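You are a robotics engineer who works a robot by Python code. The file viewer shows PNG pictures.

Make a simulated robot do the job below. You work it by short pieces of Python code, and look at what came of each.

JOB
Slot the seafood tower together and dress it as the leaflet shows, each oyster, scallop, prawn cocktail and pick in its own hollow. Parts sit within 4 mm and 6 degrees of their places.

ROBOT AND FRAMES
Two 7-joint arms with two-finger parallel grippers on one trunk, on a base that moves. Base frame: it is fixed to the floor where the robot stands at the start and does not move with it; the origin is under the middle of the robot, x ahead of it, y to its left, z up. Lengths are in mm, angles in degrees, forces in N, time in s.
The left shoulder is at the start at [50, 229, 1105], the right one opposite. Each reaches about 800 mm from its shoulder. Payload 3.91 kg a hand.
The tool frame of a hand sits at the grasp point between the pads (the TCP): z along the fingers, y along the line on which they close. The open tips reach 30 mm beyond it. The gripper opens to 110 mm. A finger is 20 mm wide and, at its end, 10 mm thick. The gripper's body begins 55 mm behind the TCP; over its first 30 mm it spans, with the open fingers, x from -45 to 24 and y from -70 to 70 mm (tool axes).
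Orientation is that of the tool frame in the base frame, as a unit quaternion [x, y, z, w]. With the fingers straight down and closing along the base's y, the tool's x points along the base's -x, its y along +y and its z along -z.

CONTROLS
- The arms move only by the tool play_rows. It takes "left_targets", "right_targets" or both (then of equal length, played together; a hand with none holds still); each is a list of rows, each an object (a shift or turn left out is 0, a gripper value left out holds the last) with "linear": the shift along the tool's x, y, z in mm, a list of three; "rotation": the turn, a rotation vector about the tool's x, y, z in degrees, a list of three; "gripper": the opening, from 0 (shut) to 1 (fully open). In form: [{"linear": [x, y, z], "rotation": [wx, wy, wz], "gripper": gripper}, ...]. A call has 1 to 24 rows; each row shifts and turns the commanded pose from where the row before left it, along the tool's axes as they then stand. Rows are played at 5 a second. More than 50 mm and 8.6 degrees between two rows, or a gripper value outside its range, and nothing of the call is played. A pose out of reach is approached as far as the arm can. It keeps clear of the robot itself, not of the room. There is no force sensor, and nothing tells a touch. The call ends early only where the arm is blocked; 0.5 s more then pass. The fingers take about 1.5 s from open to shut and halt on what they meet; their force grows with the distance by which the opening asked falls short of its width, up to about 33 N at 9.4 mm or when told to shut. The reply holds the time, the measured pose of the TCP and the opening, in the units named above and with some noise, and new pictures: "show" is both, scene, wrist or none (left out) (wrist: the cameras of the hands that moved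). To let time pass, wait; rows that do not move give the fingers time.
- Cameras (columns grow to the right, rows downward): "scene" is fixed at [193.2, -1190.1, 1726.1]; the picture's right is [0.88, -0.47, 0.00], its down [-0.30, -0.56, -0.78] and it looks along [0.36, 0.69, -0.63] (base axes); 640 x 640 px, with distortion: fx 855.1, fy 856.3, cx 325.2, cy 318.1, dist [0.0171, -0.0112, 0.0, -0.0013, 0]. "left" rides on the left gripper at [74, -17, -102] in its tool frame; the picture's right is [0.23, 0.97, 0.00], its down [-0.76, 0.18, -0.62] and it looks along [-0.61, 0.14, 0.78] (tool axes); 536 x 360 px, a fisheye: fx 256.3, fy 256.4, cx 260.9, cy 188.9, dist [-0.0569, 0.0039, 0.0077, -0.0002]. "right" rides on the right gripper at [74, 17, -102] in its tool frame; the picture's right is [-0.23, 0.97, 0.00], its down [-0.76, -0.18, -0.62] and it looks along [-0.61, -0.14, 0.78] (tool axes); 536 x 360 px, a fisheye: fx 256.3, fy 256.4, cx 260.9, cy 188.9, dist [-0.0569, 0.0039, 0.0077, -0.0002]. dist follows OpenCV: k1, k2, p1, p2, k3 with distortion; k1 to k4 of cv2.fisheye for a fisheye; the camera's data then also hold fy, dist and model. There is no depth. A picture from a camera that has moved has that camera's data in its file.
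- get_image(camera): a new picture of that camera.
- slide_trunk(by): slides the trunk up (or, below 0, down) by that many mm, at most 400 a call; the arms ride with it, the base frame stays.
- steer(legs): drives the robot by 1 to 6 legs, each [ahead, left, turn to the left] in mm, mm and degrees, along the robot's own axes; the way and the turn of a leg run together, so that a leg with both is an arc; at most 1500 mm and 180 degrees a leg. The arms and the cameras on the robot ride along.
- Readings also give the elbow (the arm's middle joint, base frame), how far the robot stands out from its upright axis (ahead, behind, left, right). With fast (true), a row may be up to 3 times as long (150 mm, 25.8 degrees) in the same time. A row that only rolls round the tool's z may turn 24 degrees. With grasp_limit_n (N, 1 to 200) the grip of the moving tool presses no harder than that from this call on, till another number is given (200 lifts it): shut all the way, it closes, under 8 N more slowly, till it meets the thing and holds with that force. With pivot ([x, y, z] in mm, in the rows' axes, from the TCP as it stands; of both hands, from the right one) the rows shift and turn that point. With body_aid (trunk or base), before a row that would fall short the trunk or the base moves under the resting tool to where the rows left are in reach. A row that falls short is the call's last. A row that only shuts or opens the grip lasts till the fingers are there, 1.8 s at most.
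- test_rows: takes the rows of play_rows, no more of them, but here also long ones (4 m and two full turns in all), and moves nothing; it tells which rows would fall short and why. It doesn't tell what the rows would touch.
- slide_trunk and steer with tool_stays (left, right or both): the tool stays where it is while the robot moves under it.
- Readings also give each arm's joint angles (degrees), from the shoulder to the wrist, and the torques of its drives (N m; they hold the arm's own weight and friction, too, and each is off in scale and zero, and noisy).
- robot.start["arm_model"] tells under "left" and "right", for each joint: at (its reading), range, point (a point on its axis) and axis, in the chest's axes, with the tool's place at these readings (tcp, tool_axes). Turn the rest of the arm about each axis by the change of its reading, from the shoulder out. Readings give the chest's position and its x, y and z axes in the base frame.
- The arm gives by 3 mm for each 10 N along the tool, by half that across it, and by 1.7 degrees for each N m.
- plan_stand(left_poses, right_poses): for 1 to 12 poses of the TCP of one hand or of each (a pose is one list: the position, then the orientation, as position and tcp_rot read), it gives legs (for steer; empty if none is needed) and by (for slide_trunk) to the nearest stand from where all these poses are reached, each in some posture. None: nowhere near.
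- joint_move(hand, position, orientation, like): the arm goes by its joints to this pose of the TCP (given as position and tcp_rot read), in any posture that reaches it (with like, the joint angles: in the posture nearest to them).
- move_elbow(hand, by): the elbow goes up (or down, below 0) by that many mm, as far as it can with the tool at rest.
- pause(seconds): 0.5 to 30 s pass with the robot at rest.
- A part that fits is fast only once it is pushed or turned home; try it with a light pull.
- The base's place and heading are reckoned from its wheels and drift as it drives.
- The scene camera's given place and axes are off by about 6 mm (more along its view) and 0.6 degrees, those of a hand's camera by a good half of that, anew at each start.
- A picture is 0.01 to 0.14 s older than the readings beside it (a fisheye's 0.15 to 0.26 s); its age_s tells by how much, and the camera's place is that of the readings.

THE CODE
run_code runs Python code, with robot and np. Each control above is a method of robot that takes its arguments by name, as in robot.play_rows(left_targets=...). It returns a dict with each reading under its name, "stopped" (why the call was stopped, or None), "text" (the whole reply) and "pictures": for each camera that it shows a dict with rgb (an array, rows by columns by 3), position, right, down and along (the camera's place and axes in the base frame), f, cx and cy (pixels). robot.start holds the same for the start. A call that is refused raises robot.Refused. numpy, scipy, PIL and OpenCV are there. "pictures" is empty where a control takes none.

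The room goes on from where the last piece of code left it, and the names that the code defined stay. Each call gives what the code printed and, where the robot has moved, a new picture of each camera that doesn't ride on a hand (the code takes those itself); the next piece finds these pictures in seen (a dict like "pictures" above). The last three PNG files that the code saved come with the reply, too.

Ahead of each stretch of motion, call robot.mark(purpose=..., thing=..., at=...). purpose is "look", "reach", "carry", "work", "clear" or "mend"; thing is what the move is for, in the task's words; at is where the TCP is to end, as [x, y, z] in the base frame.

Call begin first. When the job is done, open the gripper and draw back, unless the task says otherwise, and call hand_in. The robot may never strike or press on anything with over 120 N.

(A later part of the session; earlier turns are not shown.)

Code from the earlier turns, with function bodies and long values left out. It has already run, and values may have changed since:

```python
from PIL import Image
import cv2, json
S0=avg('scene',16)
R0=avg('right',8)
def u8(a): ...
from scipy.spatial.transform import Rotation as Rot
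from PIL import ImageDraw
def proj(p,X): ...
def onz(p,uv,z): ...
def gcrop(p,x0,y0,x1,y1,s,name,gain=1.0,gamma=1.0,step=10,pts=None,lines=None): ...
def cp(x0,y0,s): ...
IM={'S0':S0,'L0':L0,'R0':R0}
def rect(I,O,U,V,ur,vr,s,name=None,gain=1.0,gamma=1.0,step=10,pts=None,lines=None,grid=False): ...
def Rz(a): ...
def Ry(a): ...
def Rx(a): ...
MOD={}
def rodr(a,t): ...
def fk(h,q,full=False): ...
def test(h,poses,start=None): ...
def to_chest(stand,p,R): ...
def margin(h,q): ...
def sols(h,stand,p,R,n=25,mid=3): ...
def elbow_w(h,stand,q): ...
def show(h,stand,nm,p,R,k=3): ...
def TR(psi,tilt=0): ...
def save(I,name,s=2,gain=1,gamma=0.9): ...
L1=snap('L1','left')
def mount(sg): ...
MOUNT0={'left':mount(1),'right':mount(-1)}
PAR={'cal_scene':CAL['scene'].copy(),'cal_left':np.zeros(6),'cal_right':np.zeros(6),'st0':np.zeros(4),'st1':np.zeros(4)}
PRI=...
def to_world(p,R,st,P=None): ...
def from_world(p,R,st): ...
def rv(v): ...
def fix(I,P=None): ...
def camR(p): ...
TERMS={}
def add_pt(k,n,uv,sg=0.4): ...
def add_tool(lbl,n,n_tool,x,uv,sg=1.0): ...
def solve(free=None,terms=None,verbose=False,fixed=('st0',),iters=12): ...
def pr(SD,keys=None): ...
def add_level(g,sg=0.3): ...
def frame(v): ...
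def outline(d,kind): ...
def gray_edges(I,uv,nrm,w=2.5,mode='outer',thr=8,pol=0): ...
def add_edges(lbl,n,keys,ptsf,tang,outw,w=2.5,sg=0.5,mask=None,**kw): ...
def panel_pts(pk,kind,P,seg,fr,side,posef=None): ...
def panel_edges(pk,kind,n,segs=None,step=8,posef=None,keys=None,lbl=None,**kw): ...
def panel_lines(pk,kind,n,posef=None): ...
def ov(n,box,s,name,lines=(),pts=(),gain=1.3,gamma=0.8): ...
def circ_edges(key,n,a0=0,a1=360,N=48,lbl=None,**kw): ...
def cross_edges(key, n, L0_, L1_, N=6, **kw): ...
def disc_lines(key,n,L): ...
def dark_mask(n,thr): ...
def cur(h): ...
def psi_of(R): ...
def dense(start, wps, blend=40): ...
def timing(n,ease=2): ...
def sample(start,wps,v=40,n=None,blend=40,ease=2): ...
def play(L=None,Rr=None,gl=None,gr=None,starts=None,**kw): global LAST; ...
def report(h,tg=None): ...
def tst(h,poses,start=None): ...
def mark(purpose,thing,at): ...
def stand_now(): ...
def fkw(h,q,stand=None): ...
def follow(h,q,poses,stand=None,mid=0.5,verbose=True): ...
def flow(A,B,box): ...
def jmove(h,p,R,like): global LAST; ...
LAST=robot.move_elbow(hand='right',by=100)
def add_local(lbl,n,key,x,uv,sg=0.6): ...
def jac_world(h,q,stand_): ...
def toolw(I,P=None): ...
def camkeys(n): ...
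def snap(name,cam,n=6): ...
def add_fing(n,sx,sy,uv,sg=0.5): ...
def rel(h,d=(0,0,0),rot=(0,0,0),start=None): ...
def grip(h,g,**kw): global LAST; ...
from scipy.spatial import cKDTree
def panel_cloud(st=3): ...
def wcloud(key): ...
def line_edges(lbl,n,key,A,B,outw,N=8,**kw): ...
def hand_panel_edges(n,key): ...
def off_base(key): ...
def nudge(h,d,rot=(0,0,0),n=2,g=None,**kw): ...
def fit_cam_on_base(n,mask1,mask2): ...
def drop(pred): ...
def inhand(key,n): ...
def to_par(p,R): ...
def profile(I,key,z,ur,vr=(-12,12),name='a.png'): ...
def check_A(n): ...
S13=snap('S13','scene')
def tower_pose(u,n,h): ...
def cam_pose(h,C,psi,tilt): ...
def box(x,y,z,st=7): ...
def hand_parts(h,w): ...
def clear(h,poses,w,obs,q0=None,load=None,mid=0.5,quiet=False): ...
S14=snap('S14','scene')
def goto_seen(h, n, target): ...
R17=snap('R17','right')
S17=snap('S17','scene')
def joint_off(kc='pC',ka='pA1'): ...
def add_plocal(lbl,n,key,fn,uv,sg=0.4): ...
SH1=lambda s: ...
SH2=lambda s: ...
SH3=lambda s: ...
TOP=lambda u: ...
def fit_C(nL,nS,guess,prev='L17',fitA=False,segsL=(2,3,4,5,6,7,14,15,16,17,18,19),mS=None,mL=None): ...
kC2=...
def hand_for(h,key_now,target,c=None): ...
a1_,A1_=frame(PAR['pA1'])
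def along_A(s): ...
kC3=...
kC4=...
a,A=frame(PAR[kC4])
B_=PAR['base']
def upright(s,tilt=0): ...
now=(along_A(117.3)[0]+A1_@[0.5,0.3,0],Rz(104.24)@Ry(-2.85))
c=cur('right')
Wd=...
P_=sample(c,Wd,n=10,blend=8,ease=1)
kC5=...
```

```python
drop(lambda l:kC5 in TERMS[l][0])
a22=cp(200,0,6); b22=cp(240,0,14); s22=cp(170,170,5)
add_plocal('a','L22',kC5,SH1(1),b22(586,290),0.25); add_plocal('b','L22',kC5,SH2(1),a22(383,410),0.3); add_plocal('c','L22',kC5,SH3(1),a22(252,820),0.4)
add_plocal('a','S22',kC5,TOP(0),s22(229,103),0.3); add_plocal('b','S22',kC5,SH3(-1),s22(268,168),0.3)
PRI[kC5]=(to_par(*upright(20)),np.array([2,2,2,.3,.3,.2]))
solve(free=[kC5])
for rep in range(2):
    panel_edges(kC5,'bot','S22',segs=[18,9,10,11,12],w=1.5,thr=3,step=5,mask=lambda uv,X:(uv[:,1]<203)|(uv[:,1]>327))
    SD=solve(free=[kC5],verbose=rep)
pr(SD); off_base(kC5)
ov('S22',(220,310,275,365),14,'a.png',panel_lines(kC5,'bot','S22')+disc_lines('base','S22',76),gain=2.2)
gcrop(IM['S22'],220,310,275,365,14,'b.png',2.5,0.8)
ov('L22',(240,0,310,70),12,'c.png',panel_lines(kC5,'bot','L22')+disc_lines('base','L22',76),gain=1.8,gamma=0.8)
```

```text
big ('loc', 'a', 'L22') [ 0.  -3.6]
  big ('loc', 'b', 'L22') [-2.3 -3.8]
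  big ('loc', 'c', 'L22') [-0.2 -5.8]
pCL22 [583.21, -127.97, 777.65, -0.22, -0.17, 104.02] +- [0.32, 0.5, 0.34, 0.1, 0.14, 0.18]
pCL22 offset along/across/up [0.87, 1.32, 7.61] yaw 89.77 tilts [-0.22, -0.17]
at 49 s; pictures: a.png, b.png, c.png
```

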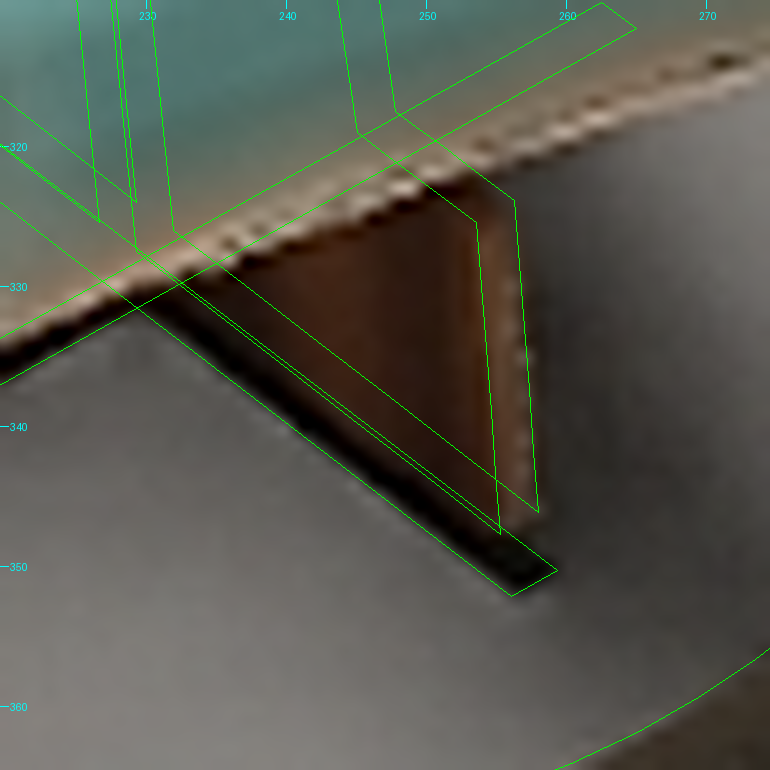

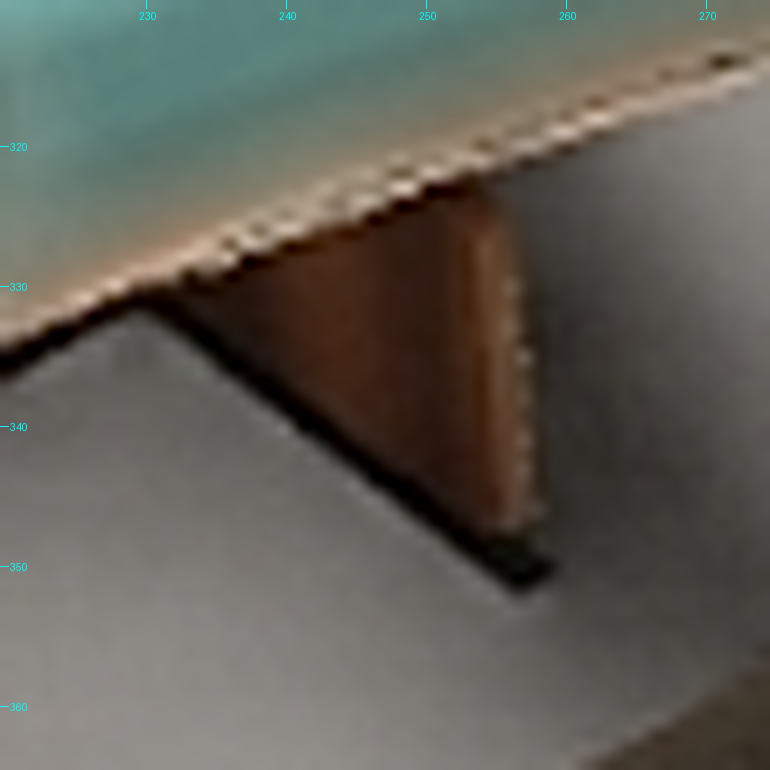

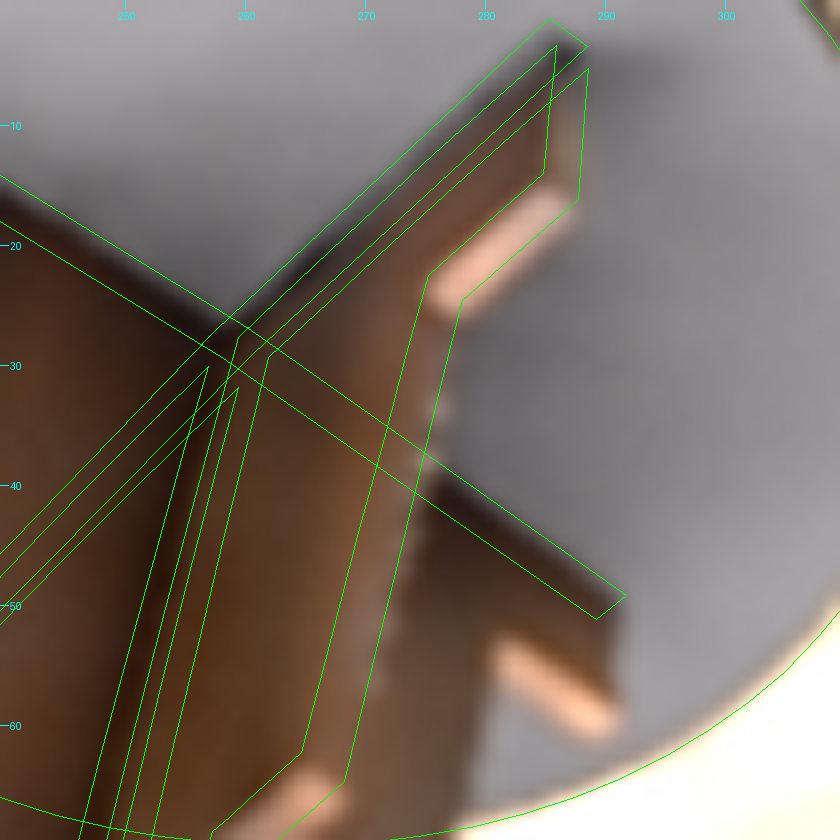

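```python
c=cur('right'); U_=Rz(B_[4])
def piv(c,center,d,rot):
    Q=rv(np.array(rot,float)); center=np.array(center,float); return (center+np.array(d,float)+Q@(c[0]-center),Q@c[1])
ctr=[B_[0],B_[1],777]
w1=piv(c,ctr,U_@[-0.8,-0.4,-4],(0,0,0.15)); w2=(w1[0]+[0,0,-10],w1[1])
r=play(Rr=[w1,(w1[0]+[0,0,-3.5],w1[1]),(w1[0]+[0,0,-7],w1[1]),w2],starts={'right':c})
S23=snap('S23','scene'); L23=snap('L23','left')
print('top shift px',flow(IM['S22'],S23,(205,180,228,202)))
gcrop(S23,220,310,275,365,10,'b.png',2.5,0.8); gcrop(L23,200,0,310,180,5,'a.png',1.5,0.8)
```

```text
right t=50.4 at [ 591.5 -166.9  894.3] ypr [-75.04, 64.98, 0.95] read-cam [0.2 0.9 0.6] w=5.5 err [ 0.7 -0.6  0.5] [0.28, -0.19, 0.0]
    q [110.4, 102.9, -129.5, 101.5, -32.0, 80.5, -106.2] tau [2.82, -3.84, 4.15, 1.26, 1.43, 0.63, 0.13] elbow [353.3, -393.9, 1070.0] chest z 1102.0
top shift px [1.6 8.6]
at 50 s; pictures: scene, b.png, a.png
```

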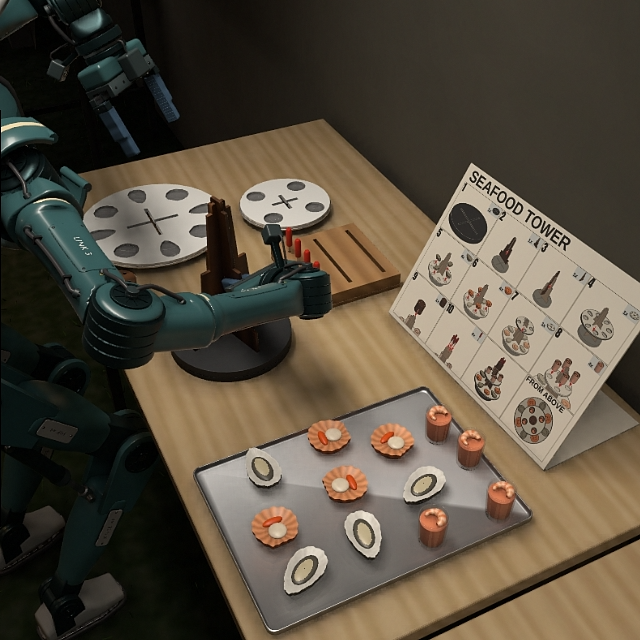

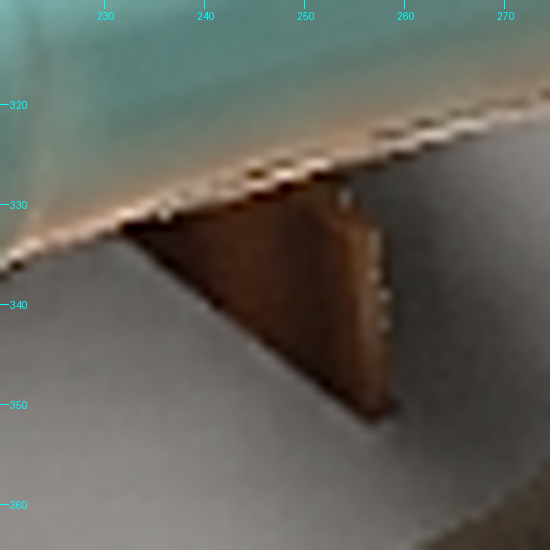

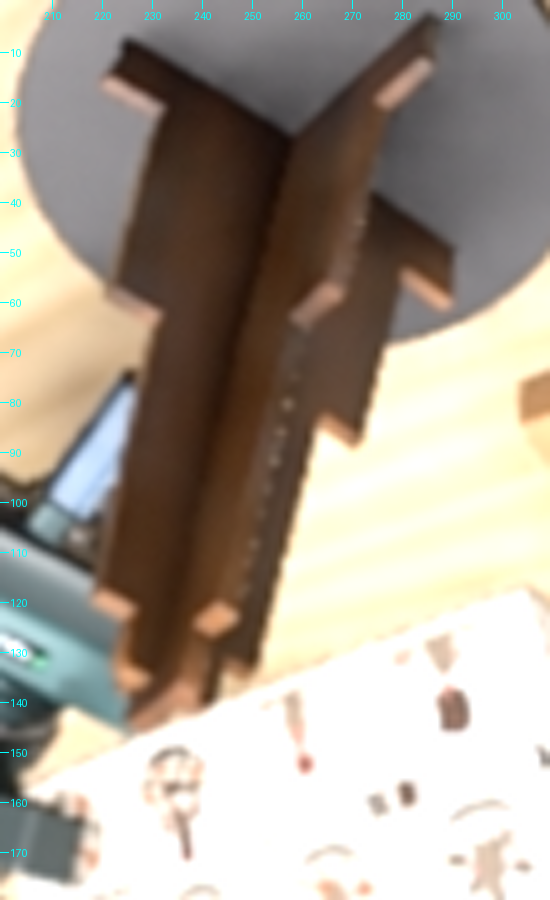

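```python
nudge('right',(0,0,-10),n=2)
S24=snap('S24','scene'); L24=snap('L24','left')
PAR['pCf']=np.array([B_[0]+0.3,B_[1],756.8,0,0,B_[4]+90]); PAR['pAu']=np.array([B_[0]+0.3,B_[1],756.8,0,0,B_[4]])
ov('S24',(185,185,260,290),8,'b.png',panel_lines('pCf','bot','S24')+panel_lines('pAu','top','S24'),gain=2.0); gcrop(L24,200,0,310,180,6,'a.png',1.5,0.8); gcrop(S24,185,185,260,290,8,'c.png',2,0.8)
```

```text
right t=51.1 at [ 592.5 -167.8  888.9] ypr [-75.34, 65.37, 0.66] read-cam [-0.2  1.6  0.7] w=5.5 err [ 1.  -0.9  4.7] [0.35, 0.22, -0.03]
    q [104.7, 101.3, -126.5, 100.5, -29.6, 79.6, -108.8] tau [0.77, -3.32, 1.55, 0.44, -1.51, -0.21, 0.0] elbow [357.0, -395.8, 1079.5] chest z 1100.2
at 51 s; pictures: scene, b.png, a.png, c.png
```

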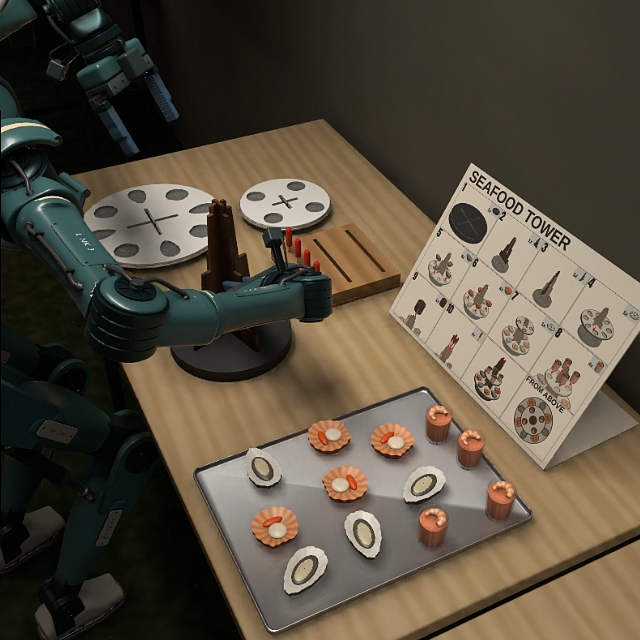

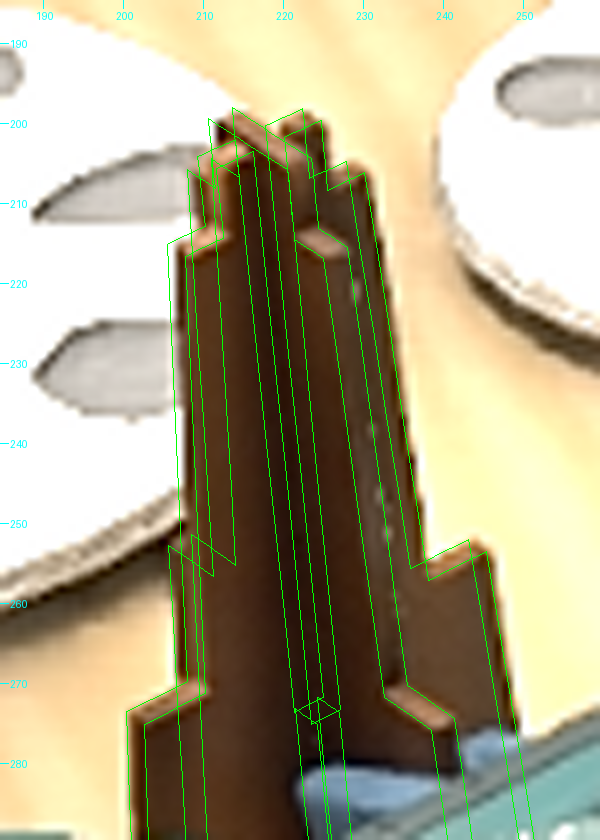

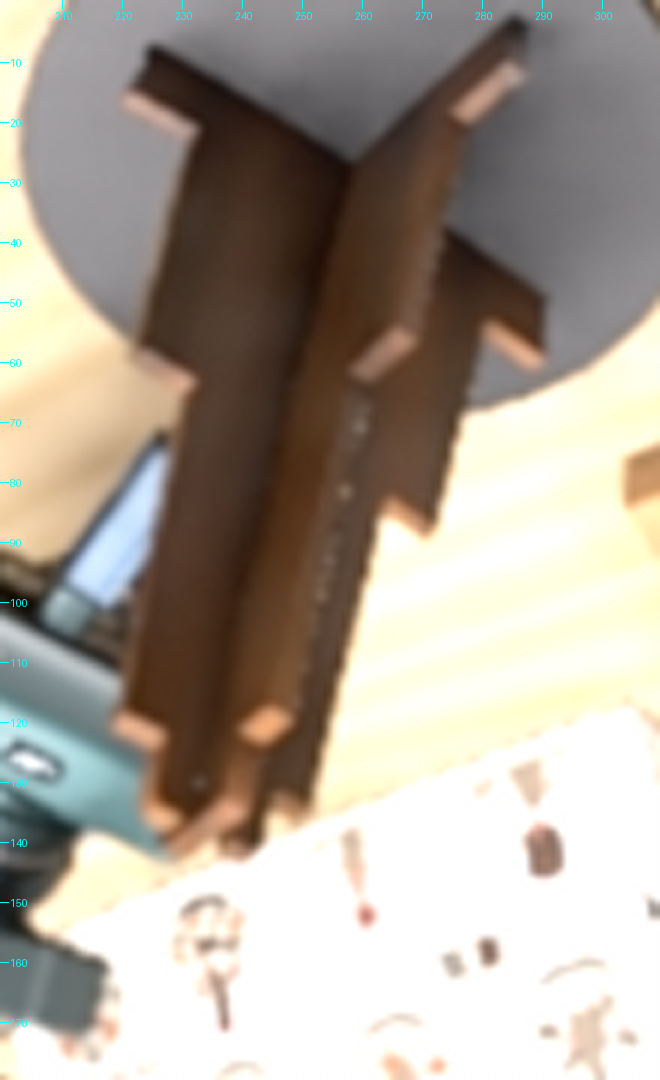

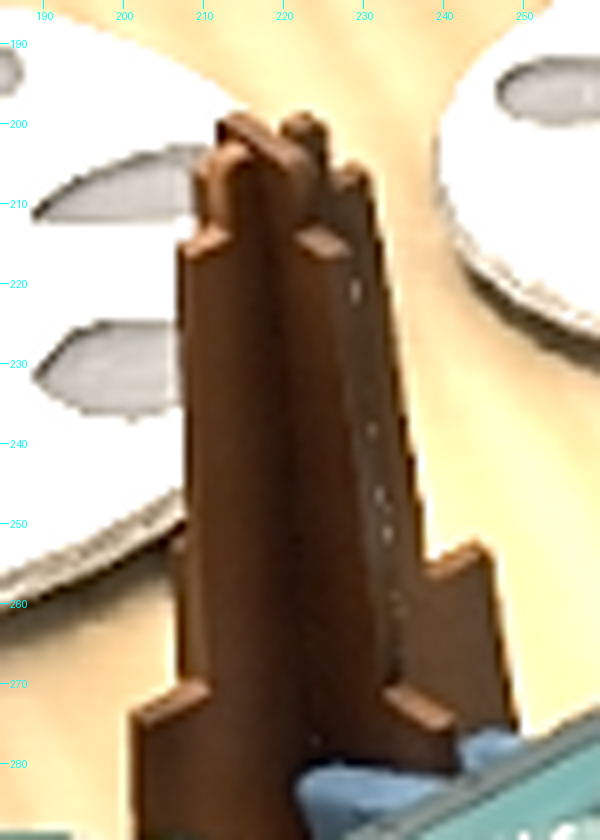

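```python
def rim(n,key,a0,a1,name,rad=None):
    v=PAR[key]; F=fix(IM[n]); r_=v[3] if rad is None else rad
    an=np.radians(np.linspace(a0,a1,900)); zs=np.arange(778,740,-0.125)
    X=np.stack([v[0]+r_*np.cos(an)[None,:]+0*zs[:,None],v[1]+r_*np.sin(an)[None,:]+0*zs[:,None],zs[:,None]+0*an[None,:]],-1)
    uv=proj(F,X.reshape(-1,3)).reshape(len(zs),len(an),2).astype(np.float32)
    a=cv2.remap(np.asarray(IM[n]['rgb'],np.float32),uv[...,0],uv[...,1],cv2.INTER_CUBIC)
    im=Image.fromarray(u8(a)); d=ImageDraw.Draw(im)
    for z in range(742,778,2): d.text((2,(778-z)*8-5),str(z),fill=(0,255,255)); d.line([(25,(778-z)*8),(35,(778-z)*8)],fill=(0,255,255))
    d.text((400,2),n+' '+key,fill=(255,0,0)); return im
ims=[rim('S0','bigp',-130,-60,None),rim('R14','bigp',-85,-30,None),rim('R14','smlp',-90,-40,None),rim('S24','smlp',-160,-130,None)]
W_=Image.new('RGB',(900,sum(i.height for i in ims))); y=0
for i in ims: W_.paste(i,(0,y)); y+=i.height
W_.save('a.png')
v=PAR['bigp']; U=Rz(v[4])
rect(L1,v[:3],U[:,0],U[:,1],(-160,160),(-160,160),3.5,'b.png',gamma=2.0,step=20,grid=True)
rect(S13,v[:3],U[:,0],U[:,1],(-160,160),(-160,160),3.5,'c.png',step=20,grid=True); rect(S17,v[:3],U[:,0],U[:,1],(-160,160),(-160,160),3.5,'c.png',step=20,grid=True); rect(S0,v[:3],U[:,0],U[:,1],(-160,160),(-160,160),3.5,'c.png',step=20,grid=True)
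```

```text
at 51 s; pictures: a.png, b.png, c.png
```

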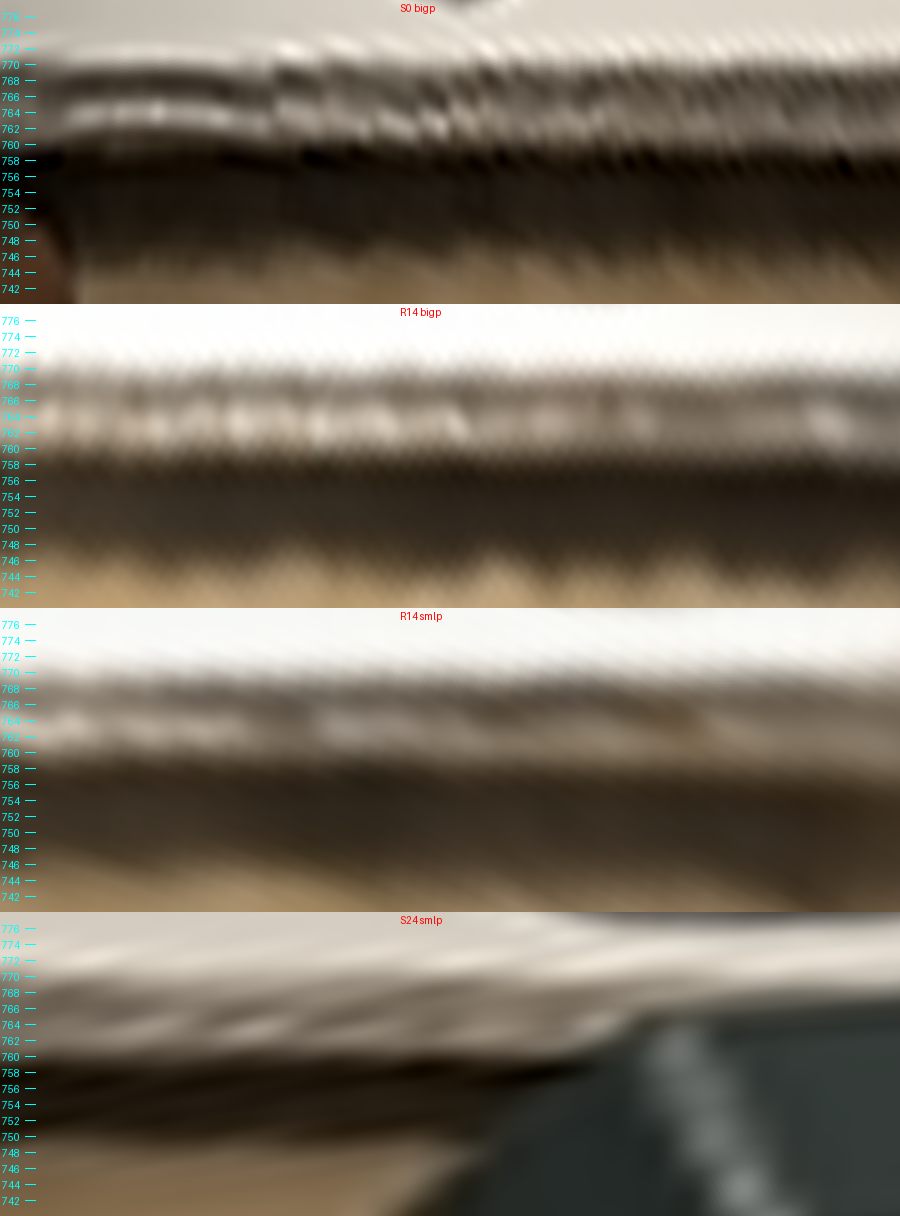

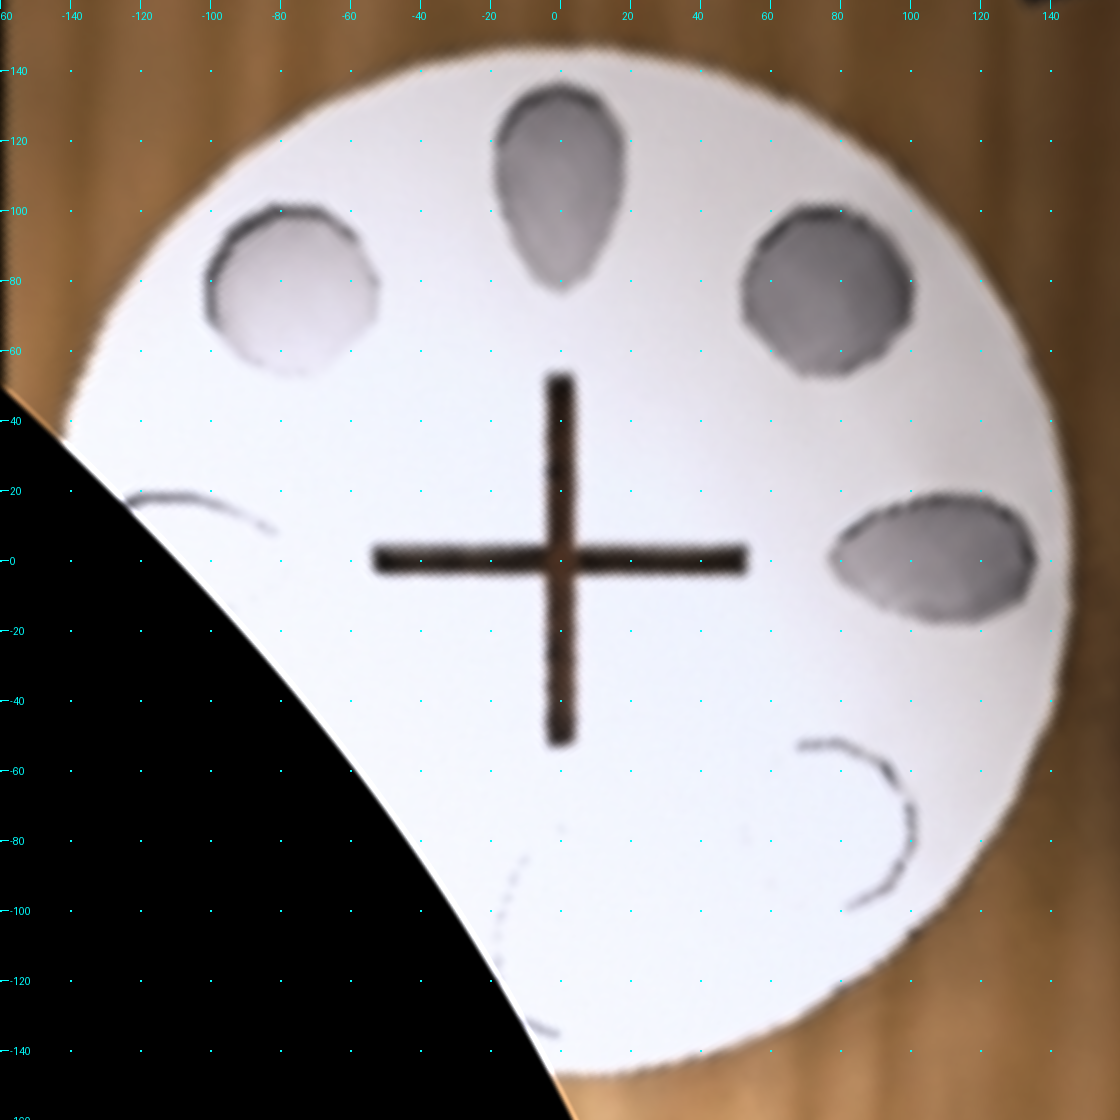

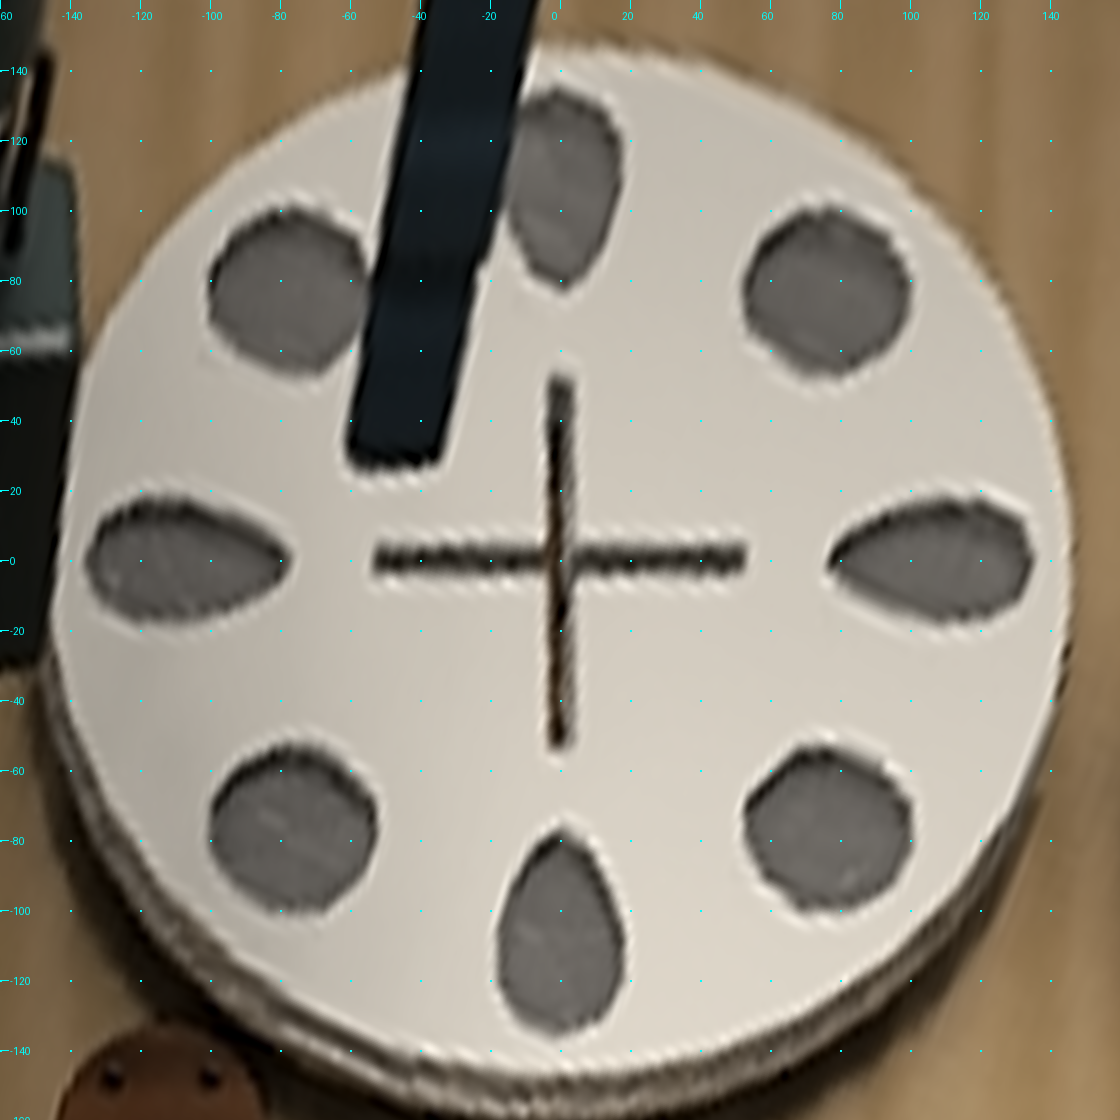

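```python
TZ=747.5
def plate_grasp(Rp,thL=22,thR=15,w=70,gap=2.0,out=0,top=770.3):
    # frames in the plate's frame: origin top centre, x toward the left hand
    er=np.array([1.,0,0]);et=np.array([0,1.,0]);ez=np.array([0,0,1.]); zb=-11.; z0=TZ+gap-top
    s,c_=np.sin(np.radians(thL)),np.cos(np.radians(thL))
    zt=-s*er-c_*ez; RL=np.array([et,np.cross(zt,et),zt]).T
    zc=30-(zb-(z0+10*s))/c_; pL=np.array([Rp+out,0,zb])-RL@np.array([0,w/2+0.5,zc])
    s,c_=np.sin(np.radians(thR)),np.cos(np.radians(thR))
    xt=c_*er+s*ez; zt=s*er-c_*ez; RR=np.array([xt,np.cross(zt,xt),zt]).T
    zc=30-(zb-(z0+19.5*s))/c_; pR=np.array([-np.sqrt(Rp**2-55.5**2)-out,0,zb])-RR@np.array([9.7,0,zc])
    return (pL,RL),(pR,RR)
def place(fr,g): return (np.array(fr[0],float)+fr[1]@g[0],fr[1]@g[1])
gL,gR=plate_grasp(146.5)
cam=gL[0]+gL[1]@(MOUNT0['left'][0]+PAR['cal_left'][:3]); azc=np.degrees(np.arctan2(cam[1],cam[0])); print(gL[0],gR[0],'left cam',cam,azc)
bp=PAR['bigp']; A1=B_[4]+90-azc; A0=A1-(B_[4]-bp[4]); print(A0,A1)
FR=[(bp[:3]+[0,0,60],Rz(A0)),(bp[:3],Rz(A0)),((bp[0],bp[1]-20,930),Rz(A0)),((B_[0],100,1065),Rz((A0+A1)/2)),((B_[0],B_[1],1058),Rz(A1)),((B_[0],B_[1],930),Rz(A1)),((B_[0],B_[1],816),Rz(A1))]
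tower=np.vstack([wcloud('pCf'),wcloud('pAu')]); TT=cKDTree(tower)
def armclear(h,q,sd,T=None):
    T=T or TT; P=fkw(h,q,sd)[2]
    return min(T.query(np.linspace(P[3],P[5],15))[0].min()-42,T.query(P[3])[0]-62,T.query(np.linspace(P[1],P[3],15))[0].min()-50)
def survey(h,sd,poses,k=2):
    for ps in poses:
        S=[]
        for q in sols(h,sd,ps[0],ps[1],n=14,mid=2):
            if (q[4]<40)&(q[5]>0): S.append(q)
        print(' ',h,np.round(ps[0]),[(q.round(0).astype(int).tolist(),'m%d'%margin(h,q),'c%d'%armclear(h,q,sd)) for q in S[:k]])
sd0=stand_now(); print(sd0)
for sd in (sd0,(110,60,0,1180)):
    print(sd)
    survey('right',sd,[place(f,gR) for f in FR[1:]]); survey('left',sd,[place(f,gL) for f in FR[1:]],1)
```

```text
[122.4   0.   24.1] [-151.4    0.    10.7] left cam [143.9  75.1 125. ] 27.566768470888974
59.85549752378681 76.68425193729472
(np.float64(216.1540536357152), np.float64(122.61614824588088), np.float64(14.648131074439295), np.float64(1100.0823297857128))
(np.float64(216.1540536357152), np.float64(122.61614824588088), np.float64(14.648131074439295), np.float64(1100.0823297857128))
  right [506. 128. 781.] [([35, 35, -70, 135, -143, 96, 38], 'm9', 'c-10'), ([65, 37, -99, 135, -134, 79, 56], 'm9', 'c-40')]
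  right [506. 108. 941.] []
  right [ 527.  -41. 1076.] [([81, 72, -35, 140, -59, 106, 21], 'm3', 'c138'), ([19, 125, 13, 140, -42, 69, -8], 'm3', 'c203')]
  right [ 548. -277. 1069.] []
  right [ 548. -277.  941.] [([-63, 56, 81, 124, -82, 102, -58], 'm3', 'c170')]
  right [ 548. -277.  827.] [([50, 118, -85, 122, -73, 47, -69], 'm22', 'c138'), ([-56, 49, 57, 122, -98, 90, -65], 'm10', 'c138')]
  left [644. 365. 794.] []
  left [644. 345. 954.] [([127, 17, -145, 85, -20, 65, 161], 'm2', 'c495')]
  left [ 628.  214. 1089.] [([89, 11, -57, 83, -76, 109, -138], 'm6', 'c426')]
  left [ 611.  -10. 1082.] [([114, -16, -88, 64, -54, 78, -128], 'm7', 'c252')]
  left [611. -10. 954.] [([81, -16, -74, 72, -93, 86, -121], 'm6', 'c167')]
  left [611. -10. 840.] []
(110, 60, 0, 1180)
  right [506. 128. 781.] [([51, 10, -84, 89, -133, 74, 18], 'm31', 'c91')]
  right [506. 108. 941.] []
  right [ 527.  -41. 1076.] []
  right [ 548. -277. 1069.] [([-23, 145, 0, 102, -22, 52, -79], 'm2', 'c252')]
  right [ 548. -277.  941.] [([-45, 129, 14, 103, -49, 43, -64], 'm18', 'c170'), ([115, 68, -131, 103, -73, 61, -51], 'm15', 'c170')]
  right [ 548. -277.  827.] [([-64, 141, 8, 95, -23, 23, -87], 'm2', 'c138')]
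  left [644. 365. 794.] [([86, 29, -142, 46, -27, 64, 142], 'm5', 'c480')]
  left [644. 345. 954.] []
  left [ 628.  214. 1089.] [([83, 34, -63, 77, -80, 103, -155], 'm11', 'c426')]
  left [ 611.  -10. 1082.] [([119, 2, -122, 69, -32, 63, -147], 'm24', 'c252')]
  left [611. -10. 954.] [([72, 6, -71, 70, -97, 83, -134], 'm29', 'c167')]
  left [611. -10. 840.] [([81, 3, -109, 61, -70, 54, -144], 'm26', 'c131')]
at 51 s; pictures: none, as the robot has not moved
```

```python
Z={}
for h in('left','right'):
    p,R,P,A=fk(h,np.zeros(7),True); Z[h]=dict(p=p,R=R,S=P[1],E=P[3],W=P[5],A=np.round(A)); print(h,np.round(A).astype(int).tolist())
def wrap(a): return (a+180)%360-180
def ik_all(h,pc,Rc,sw=np.arange(-180,180,6.)):
    z=Z[h]; S=z['S']; W=pc-Rc[:,2]*190; d=W-S; D=np.linalg.norm(d)
    a=z['E']-S; b=z['W']-z['E']; la,lb=np.linalg.norm(a),np.linalg.norm(b)
    cs=(D*D-la*la-lb*lb)/(2*la*lb)
    if abs(cs)>=1: return np.zeros((0,7)),np.zeros((0,3)),np.zeros(0)
    off=np.arctan2(a[0],-a[2])-np.arctan2(b[0],-b[2]); q4=np.arccos(cs)+off
    R4=rodr(z['A'][3],q4); d0=a+R4@b; u0=d0/D; e0=a-u0*(a@u0); e0/=np.linalg.norm(e0); B0=np.array([u0,e0,np.cross(u0,e0)]).T
    u=d/D; dn=np.array([0,0,-1.])+u*u[2]; dn/=np.linalg.norm(dn); sdv=np.cross(u,dn)*(1 if h=='left' else -1)
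    s=np.radians(sw); e=np.cos(s)[:,None]*dn+np.sin(s)[:,None]*sdv
    B=np.stack([np.tile(u,(len(s),1)),e,np.cross(u,e)],-1); Rs=B@B0.T
    import warnings
    with warnings.catch_warnings():
        warnings.simplefilter('ignore')
        e3=Rot.from_matrix(Rs).as_euler('YXZ',degrees=True); Rw=np.transpose(Rs@R4,(0,2,1))@(Rc@z['R'].T)
        ax6='X' if abs(z['A'][5][0])>0.5 else 'Y'; e6=Rot.from_matrix(Rw).as_euler('Z'+ax6+'Z',degrees=True)
    sg=[z['A'][0][1],z['A'][1][0],z['A'][2][2],1,z['A'][4][2],z['A'][5][0]+z['A'][5][1],z['A'][6][2]]
    Q=[];E=[];SW=[]
    for b1 in (e3,np.stack([e3[:,0]+180,180-e3[:,1],e3[:,2]+180],1)):
        for b2 in (e6,np.stack([e6[:,0]+180,-e6[:,1],e6[:,2]+180],1)):
            Q.append(wrap(np.c_[b1,np.full(len(s),np.degrees(q4)),b2]*sg)); E.append(S+Rs@a); SW.append(sw)
    return np.vstack(Q),np.vstack(E),np.concatenate(SW)
def margins(h,Q):
    m=MOD[h]['rng']; M=np.minimum(Q-m[:,0],m[:,1]-Q); return M.min(1) if len(Q) else np.zeros(0)
q=np.array(LAST['right_joint angles']); Q,E,SW=ik_all('right',*fk('right',q),np.arange(-180,180,1.)); i=np.abs(Q-q).max(1).argmin(); print(q,Q[i],SW[i])
q=np.array(LAST['left_joint angles']); Q,E,SW=ik_all('left',*fk('left',q),np.arange(-180,180,1.)); i=np.abs(Q-q).max(1).argmin(); print(q,Q[i],SW[i])
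def best(h,sd,ps,T=None,flip=False,minc=30):
    Q,E,SW=ik_all(h,*to_chest(sd,ps[0],ps[1]))
    if not len(Q): return None
    M=margins(h,Q); ok=(M>0)&(SW>0)&(SW<170)&((Q[:,5]>0)!=flip)&(Q[:,0]>5)
    if not ok.any(): return None
    Q,E,SW,M=Q[ok],E[ok],SW[ok],M[ok]; Ew=E@Rz(sd[2]).T+[sd[0],sd[1],sd[3]]; Wr=ps[0]-190*ps[1][:,2]; Sh=Rz(sd[2])@Z[h]['S']+[sd[0],sd[1],sd[3]]
    f=np.linspace(0,1,10)[None,:,None]; X=np.concatenate([Ew[:,None]+(Wr-Ew)[:,None]*f,Ew[:,None]+(Sh-Ew)[:,None]*f],1)
    C=(T or TT).query(X.reshape(-1,3))[0].reshape(len(Q),-1); C=np.minimum(C.min(1)-48,C[:,0]-62)
    g=C>minc
    if not g.any(): return None
    i=np.where(g)[0][M[g].argmax()]; return dict(q=Q[i],m=M[i],c=C[i],sw=(SW[g&(M>3)].min(),SW[g&(M>3)].max()) if (g&(M>3)).any() else None)
def surv(sd,h,poses,**k):
    for ps in poses:
        b=best(h,sd,ps,**k); print('  ',h,np.round(ps[0]),None if b is None else (b['q'].round(0).astype(int).tolist(),'m%d c%d'%(b['m'],b['c']),b['sw']))
for A0_ in (60,87.4,115):
    print('A0',A0_)
    F_=[(bp[:3],Rz(A0_)),((bp[0],bp[1]-20,930),Rz(A0_)),((B_[0],100,1055),Rz(A0_+8)),((B_[0],B_[1],1050),Rz(A0_+16.8)),((B_[0],B_[1],816),Rz(A0_+16.8))]
    surv(sd0,'right',[place(f,gR) for f in F_]); surv(sd0,'left',[place(f,gL) for f in F_])
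```

```text
left [[0, -1, 0], [1, 0, 0], [0, 0, 1], [0, -1, 0], [0, 0, 1], [0, -1, 0], [0, 0, 1]]
right [[0, -1, 0], [-1, 0, 0], [0, 0, -1], [0, -1, 0], [0, 0, -1], [0, -1, 0], [0, 0, -1]]
[ 104.7  101.3 -126.5  100.5  -29.6   79.6 -108.8] [ 103.6  101.1 -125.6  100.5  -29.3   79.5 -109.1] 103.0
[ 115.2  -14.6  -69.    91.1  -84.9   84.3 -132.4] [ 115.   -14.7  -68.8   91.1  -85.2   84.6 -132.4] 98.0
A0 60
   right [507. 128. 781.] ([102, 21, -134, 135, -131, 51, 83], 'm9 c47', (np.float64(24.0), np.float64(132.0)))
   right [507. 108. 941.] None
   right [ 526.  -40. 1066.] ([69, 68, -24, 142, -61, 110, 24], 'm2 c116', None)
   right [ 548. -277. 1061.] ([67, 124, -50, 117, -55, 95, -61], 'm20 c210', (np.float64(72.0), np.float64(120.0)))
   right [ 548. -277.  827.] ([104, 124, -116, 122, -90, 76, -64], 'm22 c132', (np.float64(54.0), np.float64(168.0)))
   left [644. 365. 794.] ([103, 22, -138, 79, -39, 55, 163], 'm8 c474', (np.float64(126.0), np.float64(138.0)))
   left [644. 345. 954.] ([125, 20, -141, 85, -25, 66, 165], 'm6 c489', (np.float64(60.0), np.float64(138.0)))
   left [ 629.  213. 1079.] ([109, 18, -88, 84, -54, 88, -148], 'm24 c415', (np.float64(60.0), np.float64(132.0)))
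   left [ 611.  -10. 1074.] ([114, -16, -90, 65, -53, 77, -128], 'm7 c240', (np.float64(72.0), np.float64(144.0)))
   left [611. -10. 840.] ([75, -15, -89, 70, -93, 71, -125], 'm8 c125', (np.float64(42.0), np.float64(114.0)))
A0 87.4
   right [576. 108. 781.] ([111, 26, -144, 124, -110, 29, 29], 'm2 c43', None)
   right [576.  88. 941.] ([94, 53, -88, 133, -87, 77, 8], 'm11 c43', (np.float64(90.0), np.float64(132.0)))
   right [ 597.  -51. 1066.] ([128, 76, -100, 125, -59, 94, -28], 'm18 c149', (np.float64(66.0), np.float64(96.0)))
   right [ 620. -276. 1061.] ([30, 121, -29, 102, -48, 90, -93], 'm24 c210', (np.float64(78.0), np.float64(138.0)))
   right [ 620. -276.  827.] ([85, 102, -102, 106, -78, 72, -91], 'm38 c129', (np.float64(66.0), np.float64(168.0)))
   left [588. 381. 794.] ([65, 49, -81, 102, -89, 71, -149], 'm23 c487', (np.float64(30.0), np.float64(126.0)))
   left [588. 361. 954.] ([87, 49, -81, 107, -73, 83, -139], 'm32 c504', (np.float64(48.0), np.float64(132.0)))
   left [ 571.  222. 1079.] ([111, 29, -85, 107, -60, 78, -110], 'm37 c420', (np.float64(54.0), np.float64(156.0)))
   left [ 553.  -11. 1074.] ([120, -10, -89, 87, -63, 66, -83], 'm13 c239', (np.float64(66.0), np.float64(168.0)))
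   left [553. -11. 840.] ([69, -10, -89, 92, -114, 74, -79], 'm12 c122', (np.float64(24.0), np.float64(126.0)))
A0 115
   right [646. 122. 781.] ([101, 32, -130, 105, -78, 42, -39], 'm17 c31', (np.float64(120.0), np.float64(132.0)))
   right [646. 102. 941.] ([93, 47, -89, 112, -78, 80, -36], 'm31 c45', (np.float64(90.0), np.float64(132.0)))
   right [ 665.  -27. 1066.] ([138, 59, -123, 106, -51, 88, -67], 'm24 c166', (np.float64(72.0), np.float64(114.0)))
   right [ 684. -242. 1061.] ([151, 80, -134, 89, -66, 111, -105], 'm3 c180', (np.float64(84.0), np.float64(84.0)))
   right [ 684. -242.  827.] ([94, 85, -111, 93, -76, 79, -112], 'm36 c115', (np.float64(60.0), np.float64(102.0)))
   left [531. 370. 794.] ([18, 40, -29, 122, -120, 93, -122], 'm21 c473', (np.float64(24.0), np.float64(120.0)))
   left [531. 350. 954.] ([54, 47, -42, 129, -93, 98, -99], 'm15 c492', (np.float64(48.0), np.float64(126.0)))
   left [ 516.  203. 1079.] ([95, 24, -62, 123, -80, 93, -60], 'm20 c405', (np.float64(60.0), np.float64(156.0)))
   left [ 501.  -38. 1074.] ([135, -16, -91, 93, -62, 60, -43], 'm7 c240', (np.float64(96.0), np.float64(168.0)))
   left [501. -38. 840.] ([63, -18, -91, 98, -131, 86, -40], 'm4 c125', (np.float64(42.0), np.float64(84.0)))
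at 51 s; pictures: none, as the robot has not moved
```

```python
def score(sd,frames,gl=None,gr=None):
    out=[]
    for h,g in (('left',gl or gL),('right',gr or gR)):
        ms=[]
        for f in frames:
            b=best(h,sd,place(f,g)); ms.append(-1 if b is None else b['m'])
        out.append(round(min(ms)))
    return out
for A0_ in (60,72,87.4):
    res=[]
    for x in (90,130,170):
        for y in (200,260,320,380):
            for hd in (-25,-12,0):
                s_=score((x,y,hd,1105),[(bp[:3],Rz(A0_)),((bp[0],bp[1],930),Rz(A0_)),((bp[0],bp[1],1060),Rz(A0_))]); res.append((min(s_),s_,x,y,hd))
    print('pick',A0_,sorted(res,reverse=True)[:5])
    res=[]
    for x in (90,130,170):
        for y in (-240,-180,-120,-60,0):
            for hd in (-12,0,12):
                s_=score((x,y,hd,1105),[((B_[0],B_[1],z),Rz(A0_+16.8)) for z in (816,930,1060)]); res.append((min(s_),s_,x,y,hd))
    print(' tower',sorted(res,reverse=True)[:5])
```

```text
pick 60 [(31, [31, 31], 170, 380, -25), (24, [24, 39], 130, 380, -25), (24, [24, 30], 170, 320, -25), (19, [25, 19], 170, 380, -12), (18, [20, 18], 170, 320, -12)]
 tower [(36, [36, 37], 130, -60, -12), (33, [36, 33], 170, 0, -12), (33, [35, 33], 90, 0, -12), (33, [33, 35], 90, -60, -12), (32, [39, 32], 130, 0, -12)]
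pick 72 [(34, [34, 36], 130, 380, -25), (34, [34, 35], 90, 380, -25), (33, [35, 33], 130, 380, -12), (31, [31, 40], 130, 320, -25), (30, [30, 36], 130, 320, -12)]
 tower [(36, [36, 38], 130, -180, 0), (35, [36, 35], 90, -120, 0), (34, [34, 35], 90, -120, -12), (33, [39, 33], 90, -60, -12), (33, [38, 33], 130, -120, 0)]
pick 87.4 [(34, [37, 34], 130, 260, 0), (34, [34, 35], 90, 260, 0), (33, [38, 33], 90, 320, -12), (33, [33, 36], 90, 260, -12), (32, [42, 32], 130, 320, 0)]
 tower [(35, [38, 35], 130, -240, 12), (33, [36, 33], 90, -240, 12), (32, [37, 32], 90, -180, 0), (32, [34, 32], 90, -240, 0), (31, [41, 31], 90, -180, 12)]
at 51 s; pictures: none, as the robot has not moved
```

```python
print('pole foot',onz(fix(L1),(423,160),40),onz(fix(L1),(423,160),0),'table leg foot',onz(fix(S0),(122,424),0),onz(fix(R0),(424,57),0))
print('other table leg',onz(fix(L1),(477,183),0),'right legs',onz(fix(R0),(195,81),0),onz(fix(R0),(172,80),0))
gcrop(L1,380,60,536,360,4,'a.png',3,0.6,step=20); gcrop(S14,0,0,330,300,3,'b.png',3,0.6,step=20); gcrop(R17,0,0,536,200,3,'c.png',2.2,0.6,step=20)
```

```text
pole foot [[ 725.7 1333.    40. ]] [[ 730.5 1375.1    0. ]] table leg foot [[475.2 507.4   0. ]] [[477.1 515.2   0. ]]
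other table leg [[ 548.2 2089.2    0. ]] right legs [[ 423.1 -686.2    0. ]] [[ 378.7 -796.9    0. ]]
at 51 s; pictures: a.png, b.png, c.png
```

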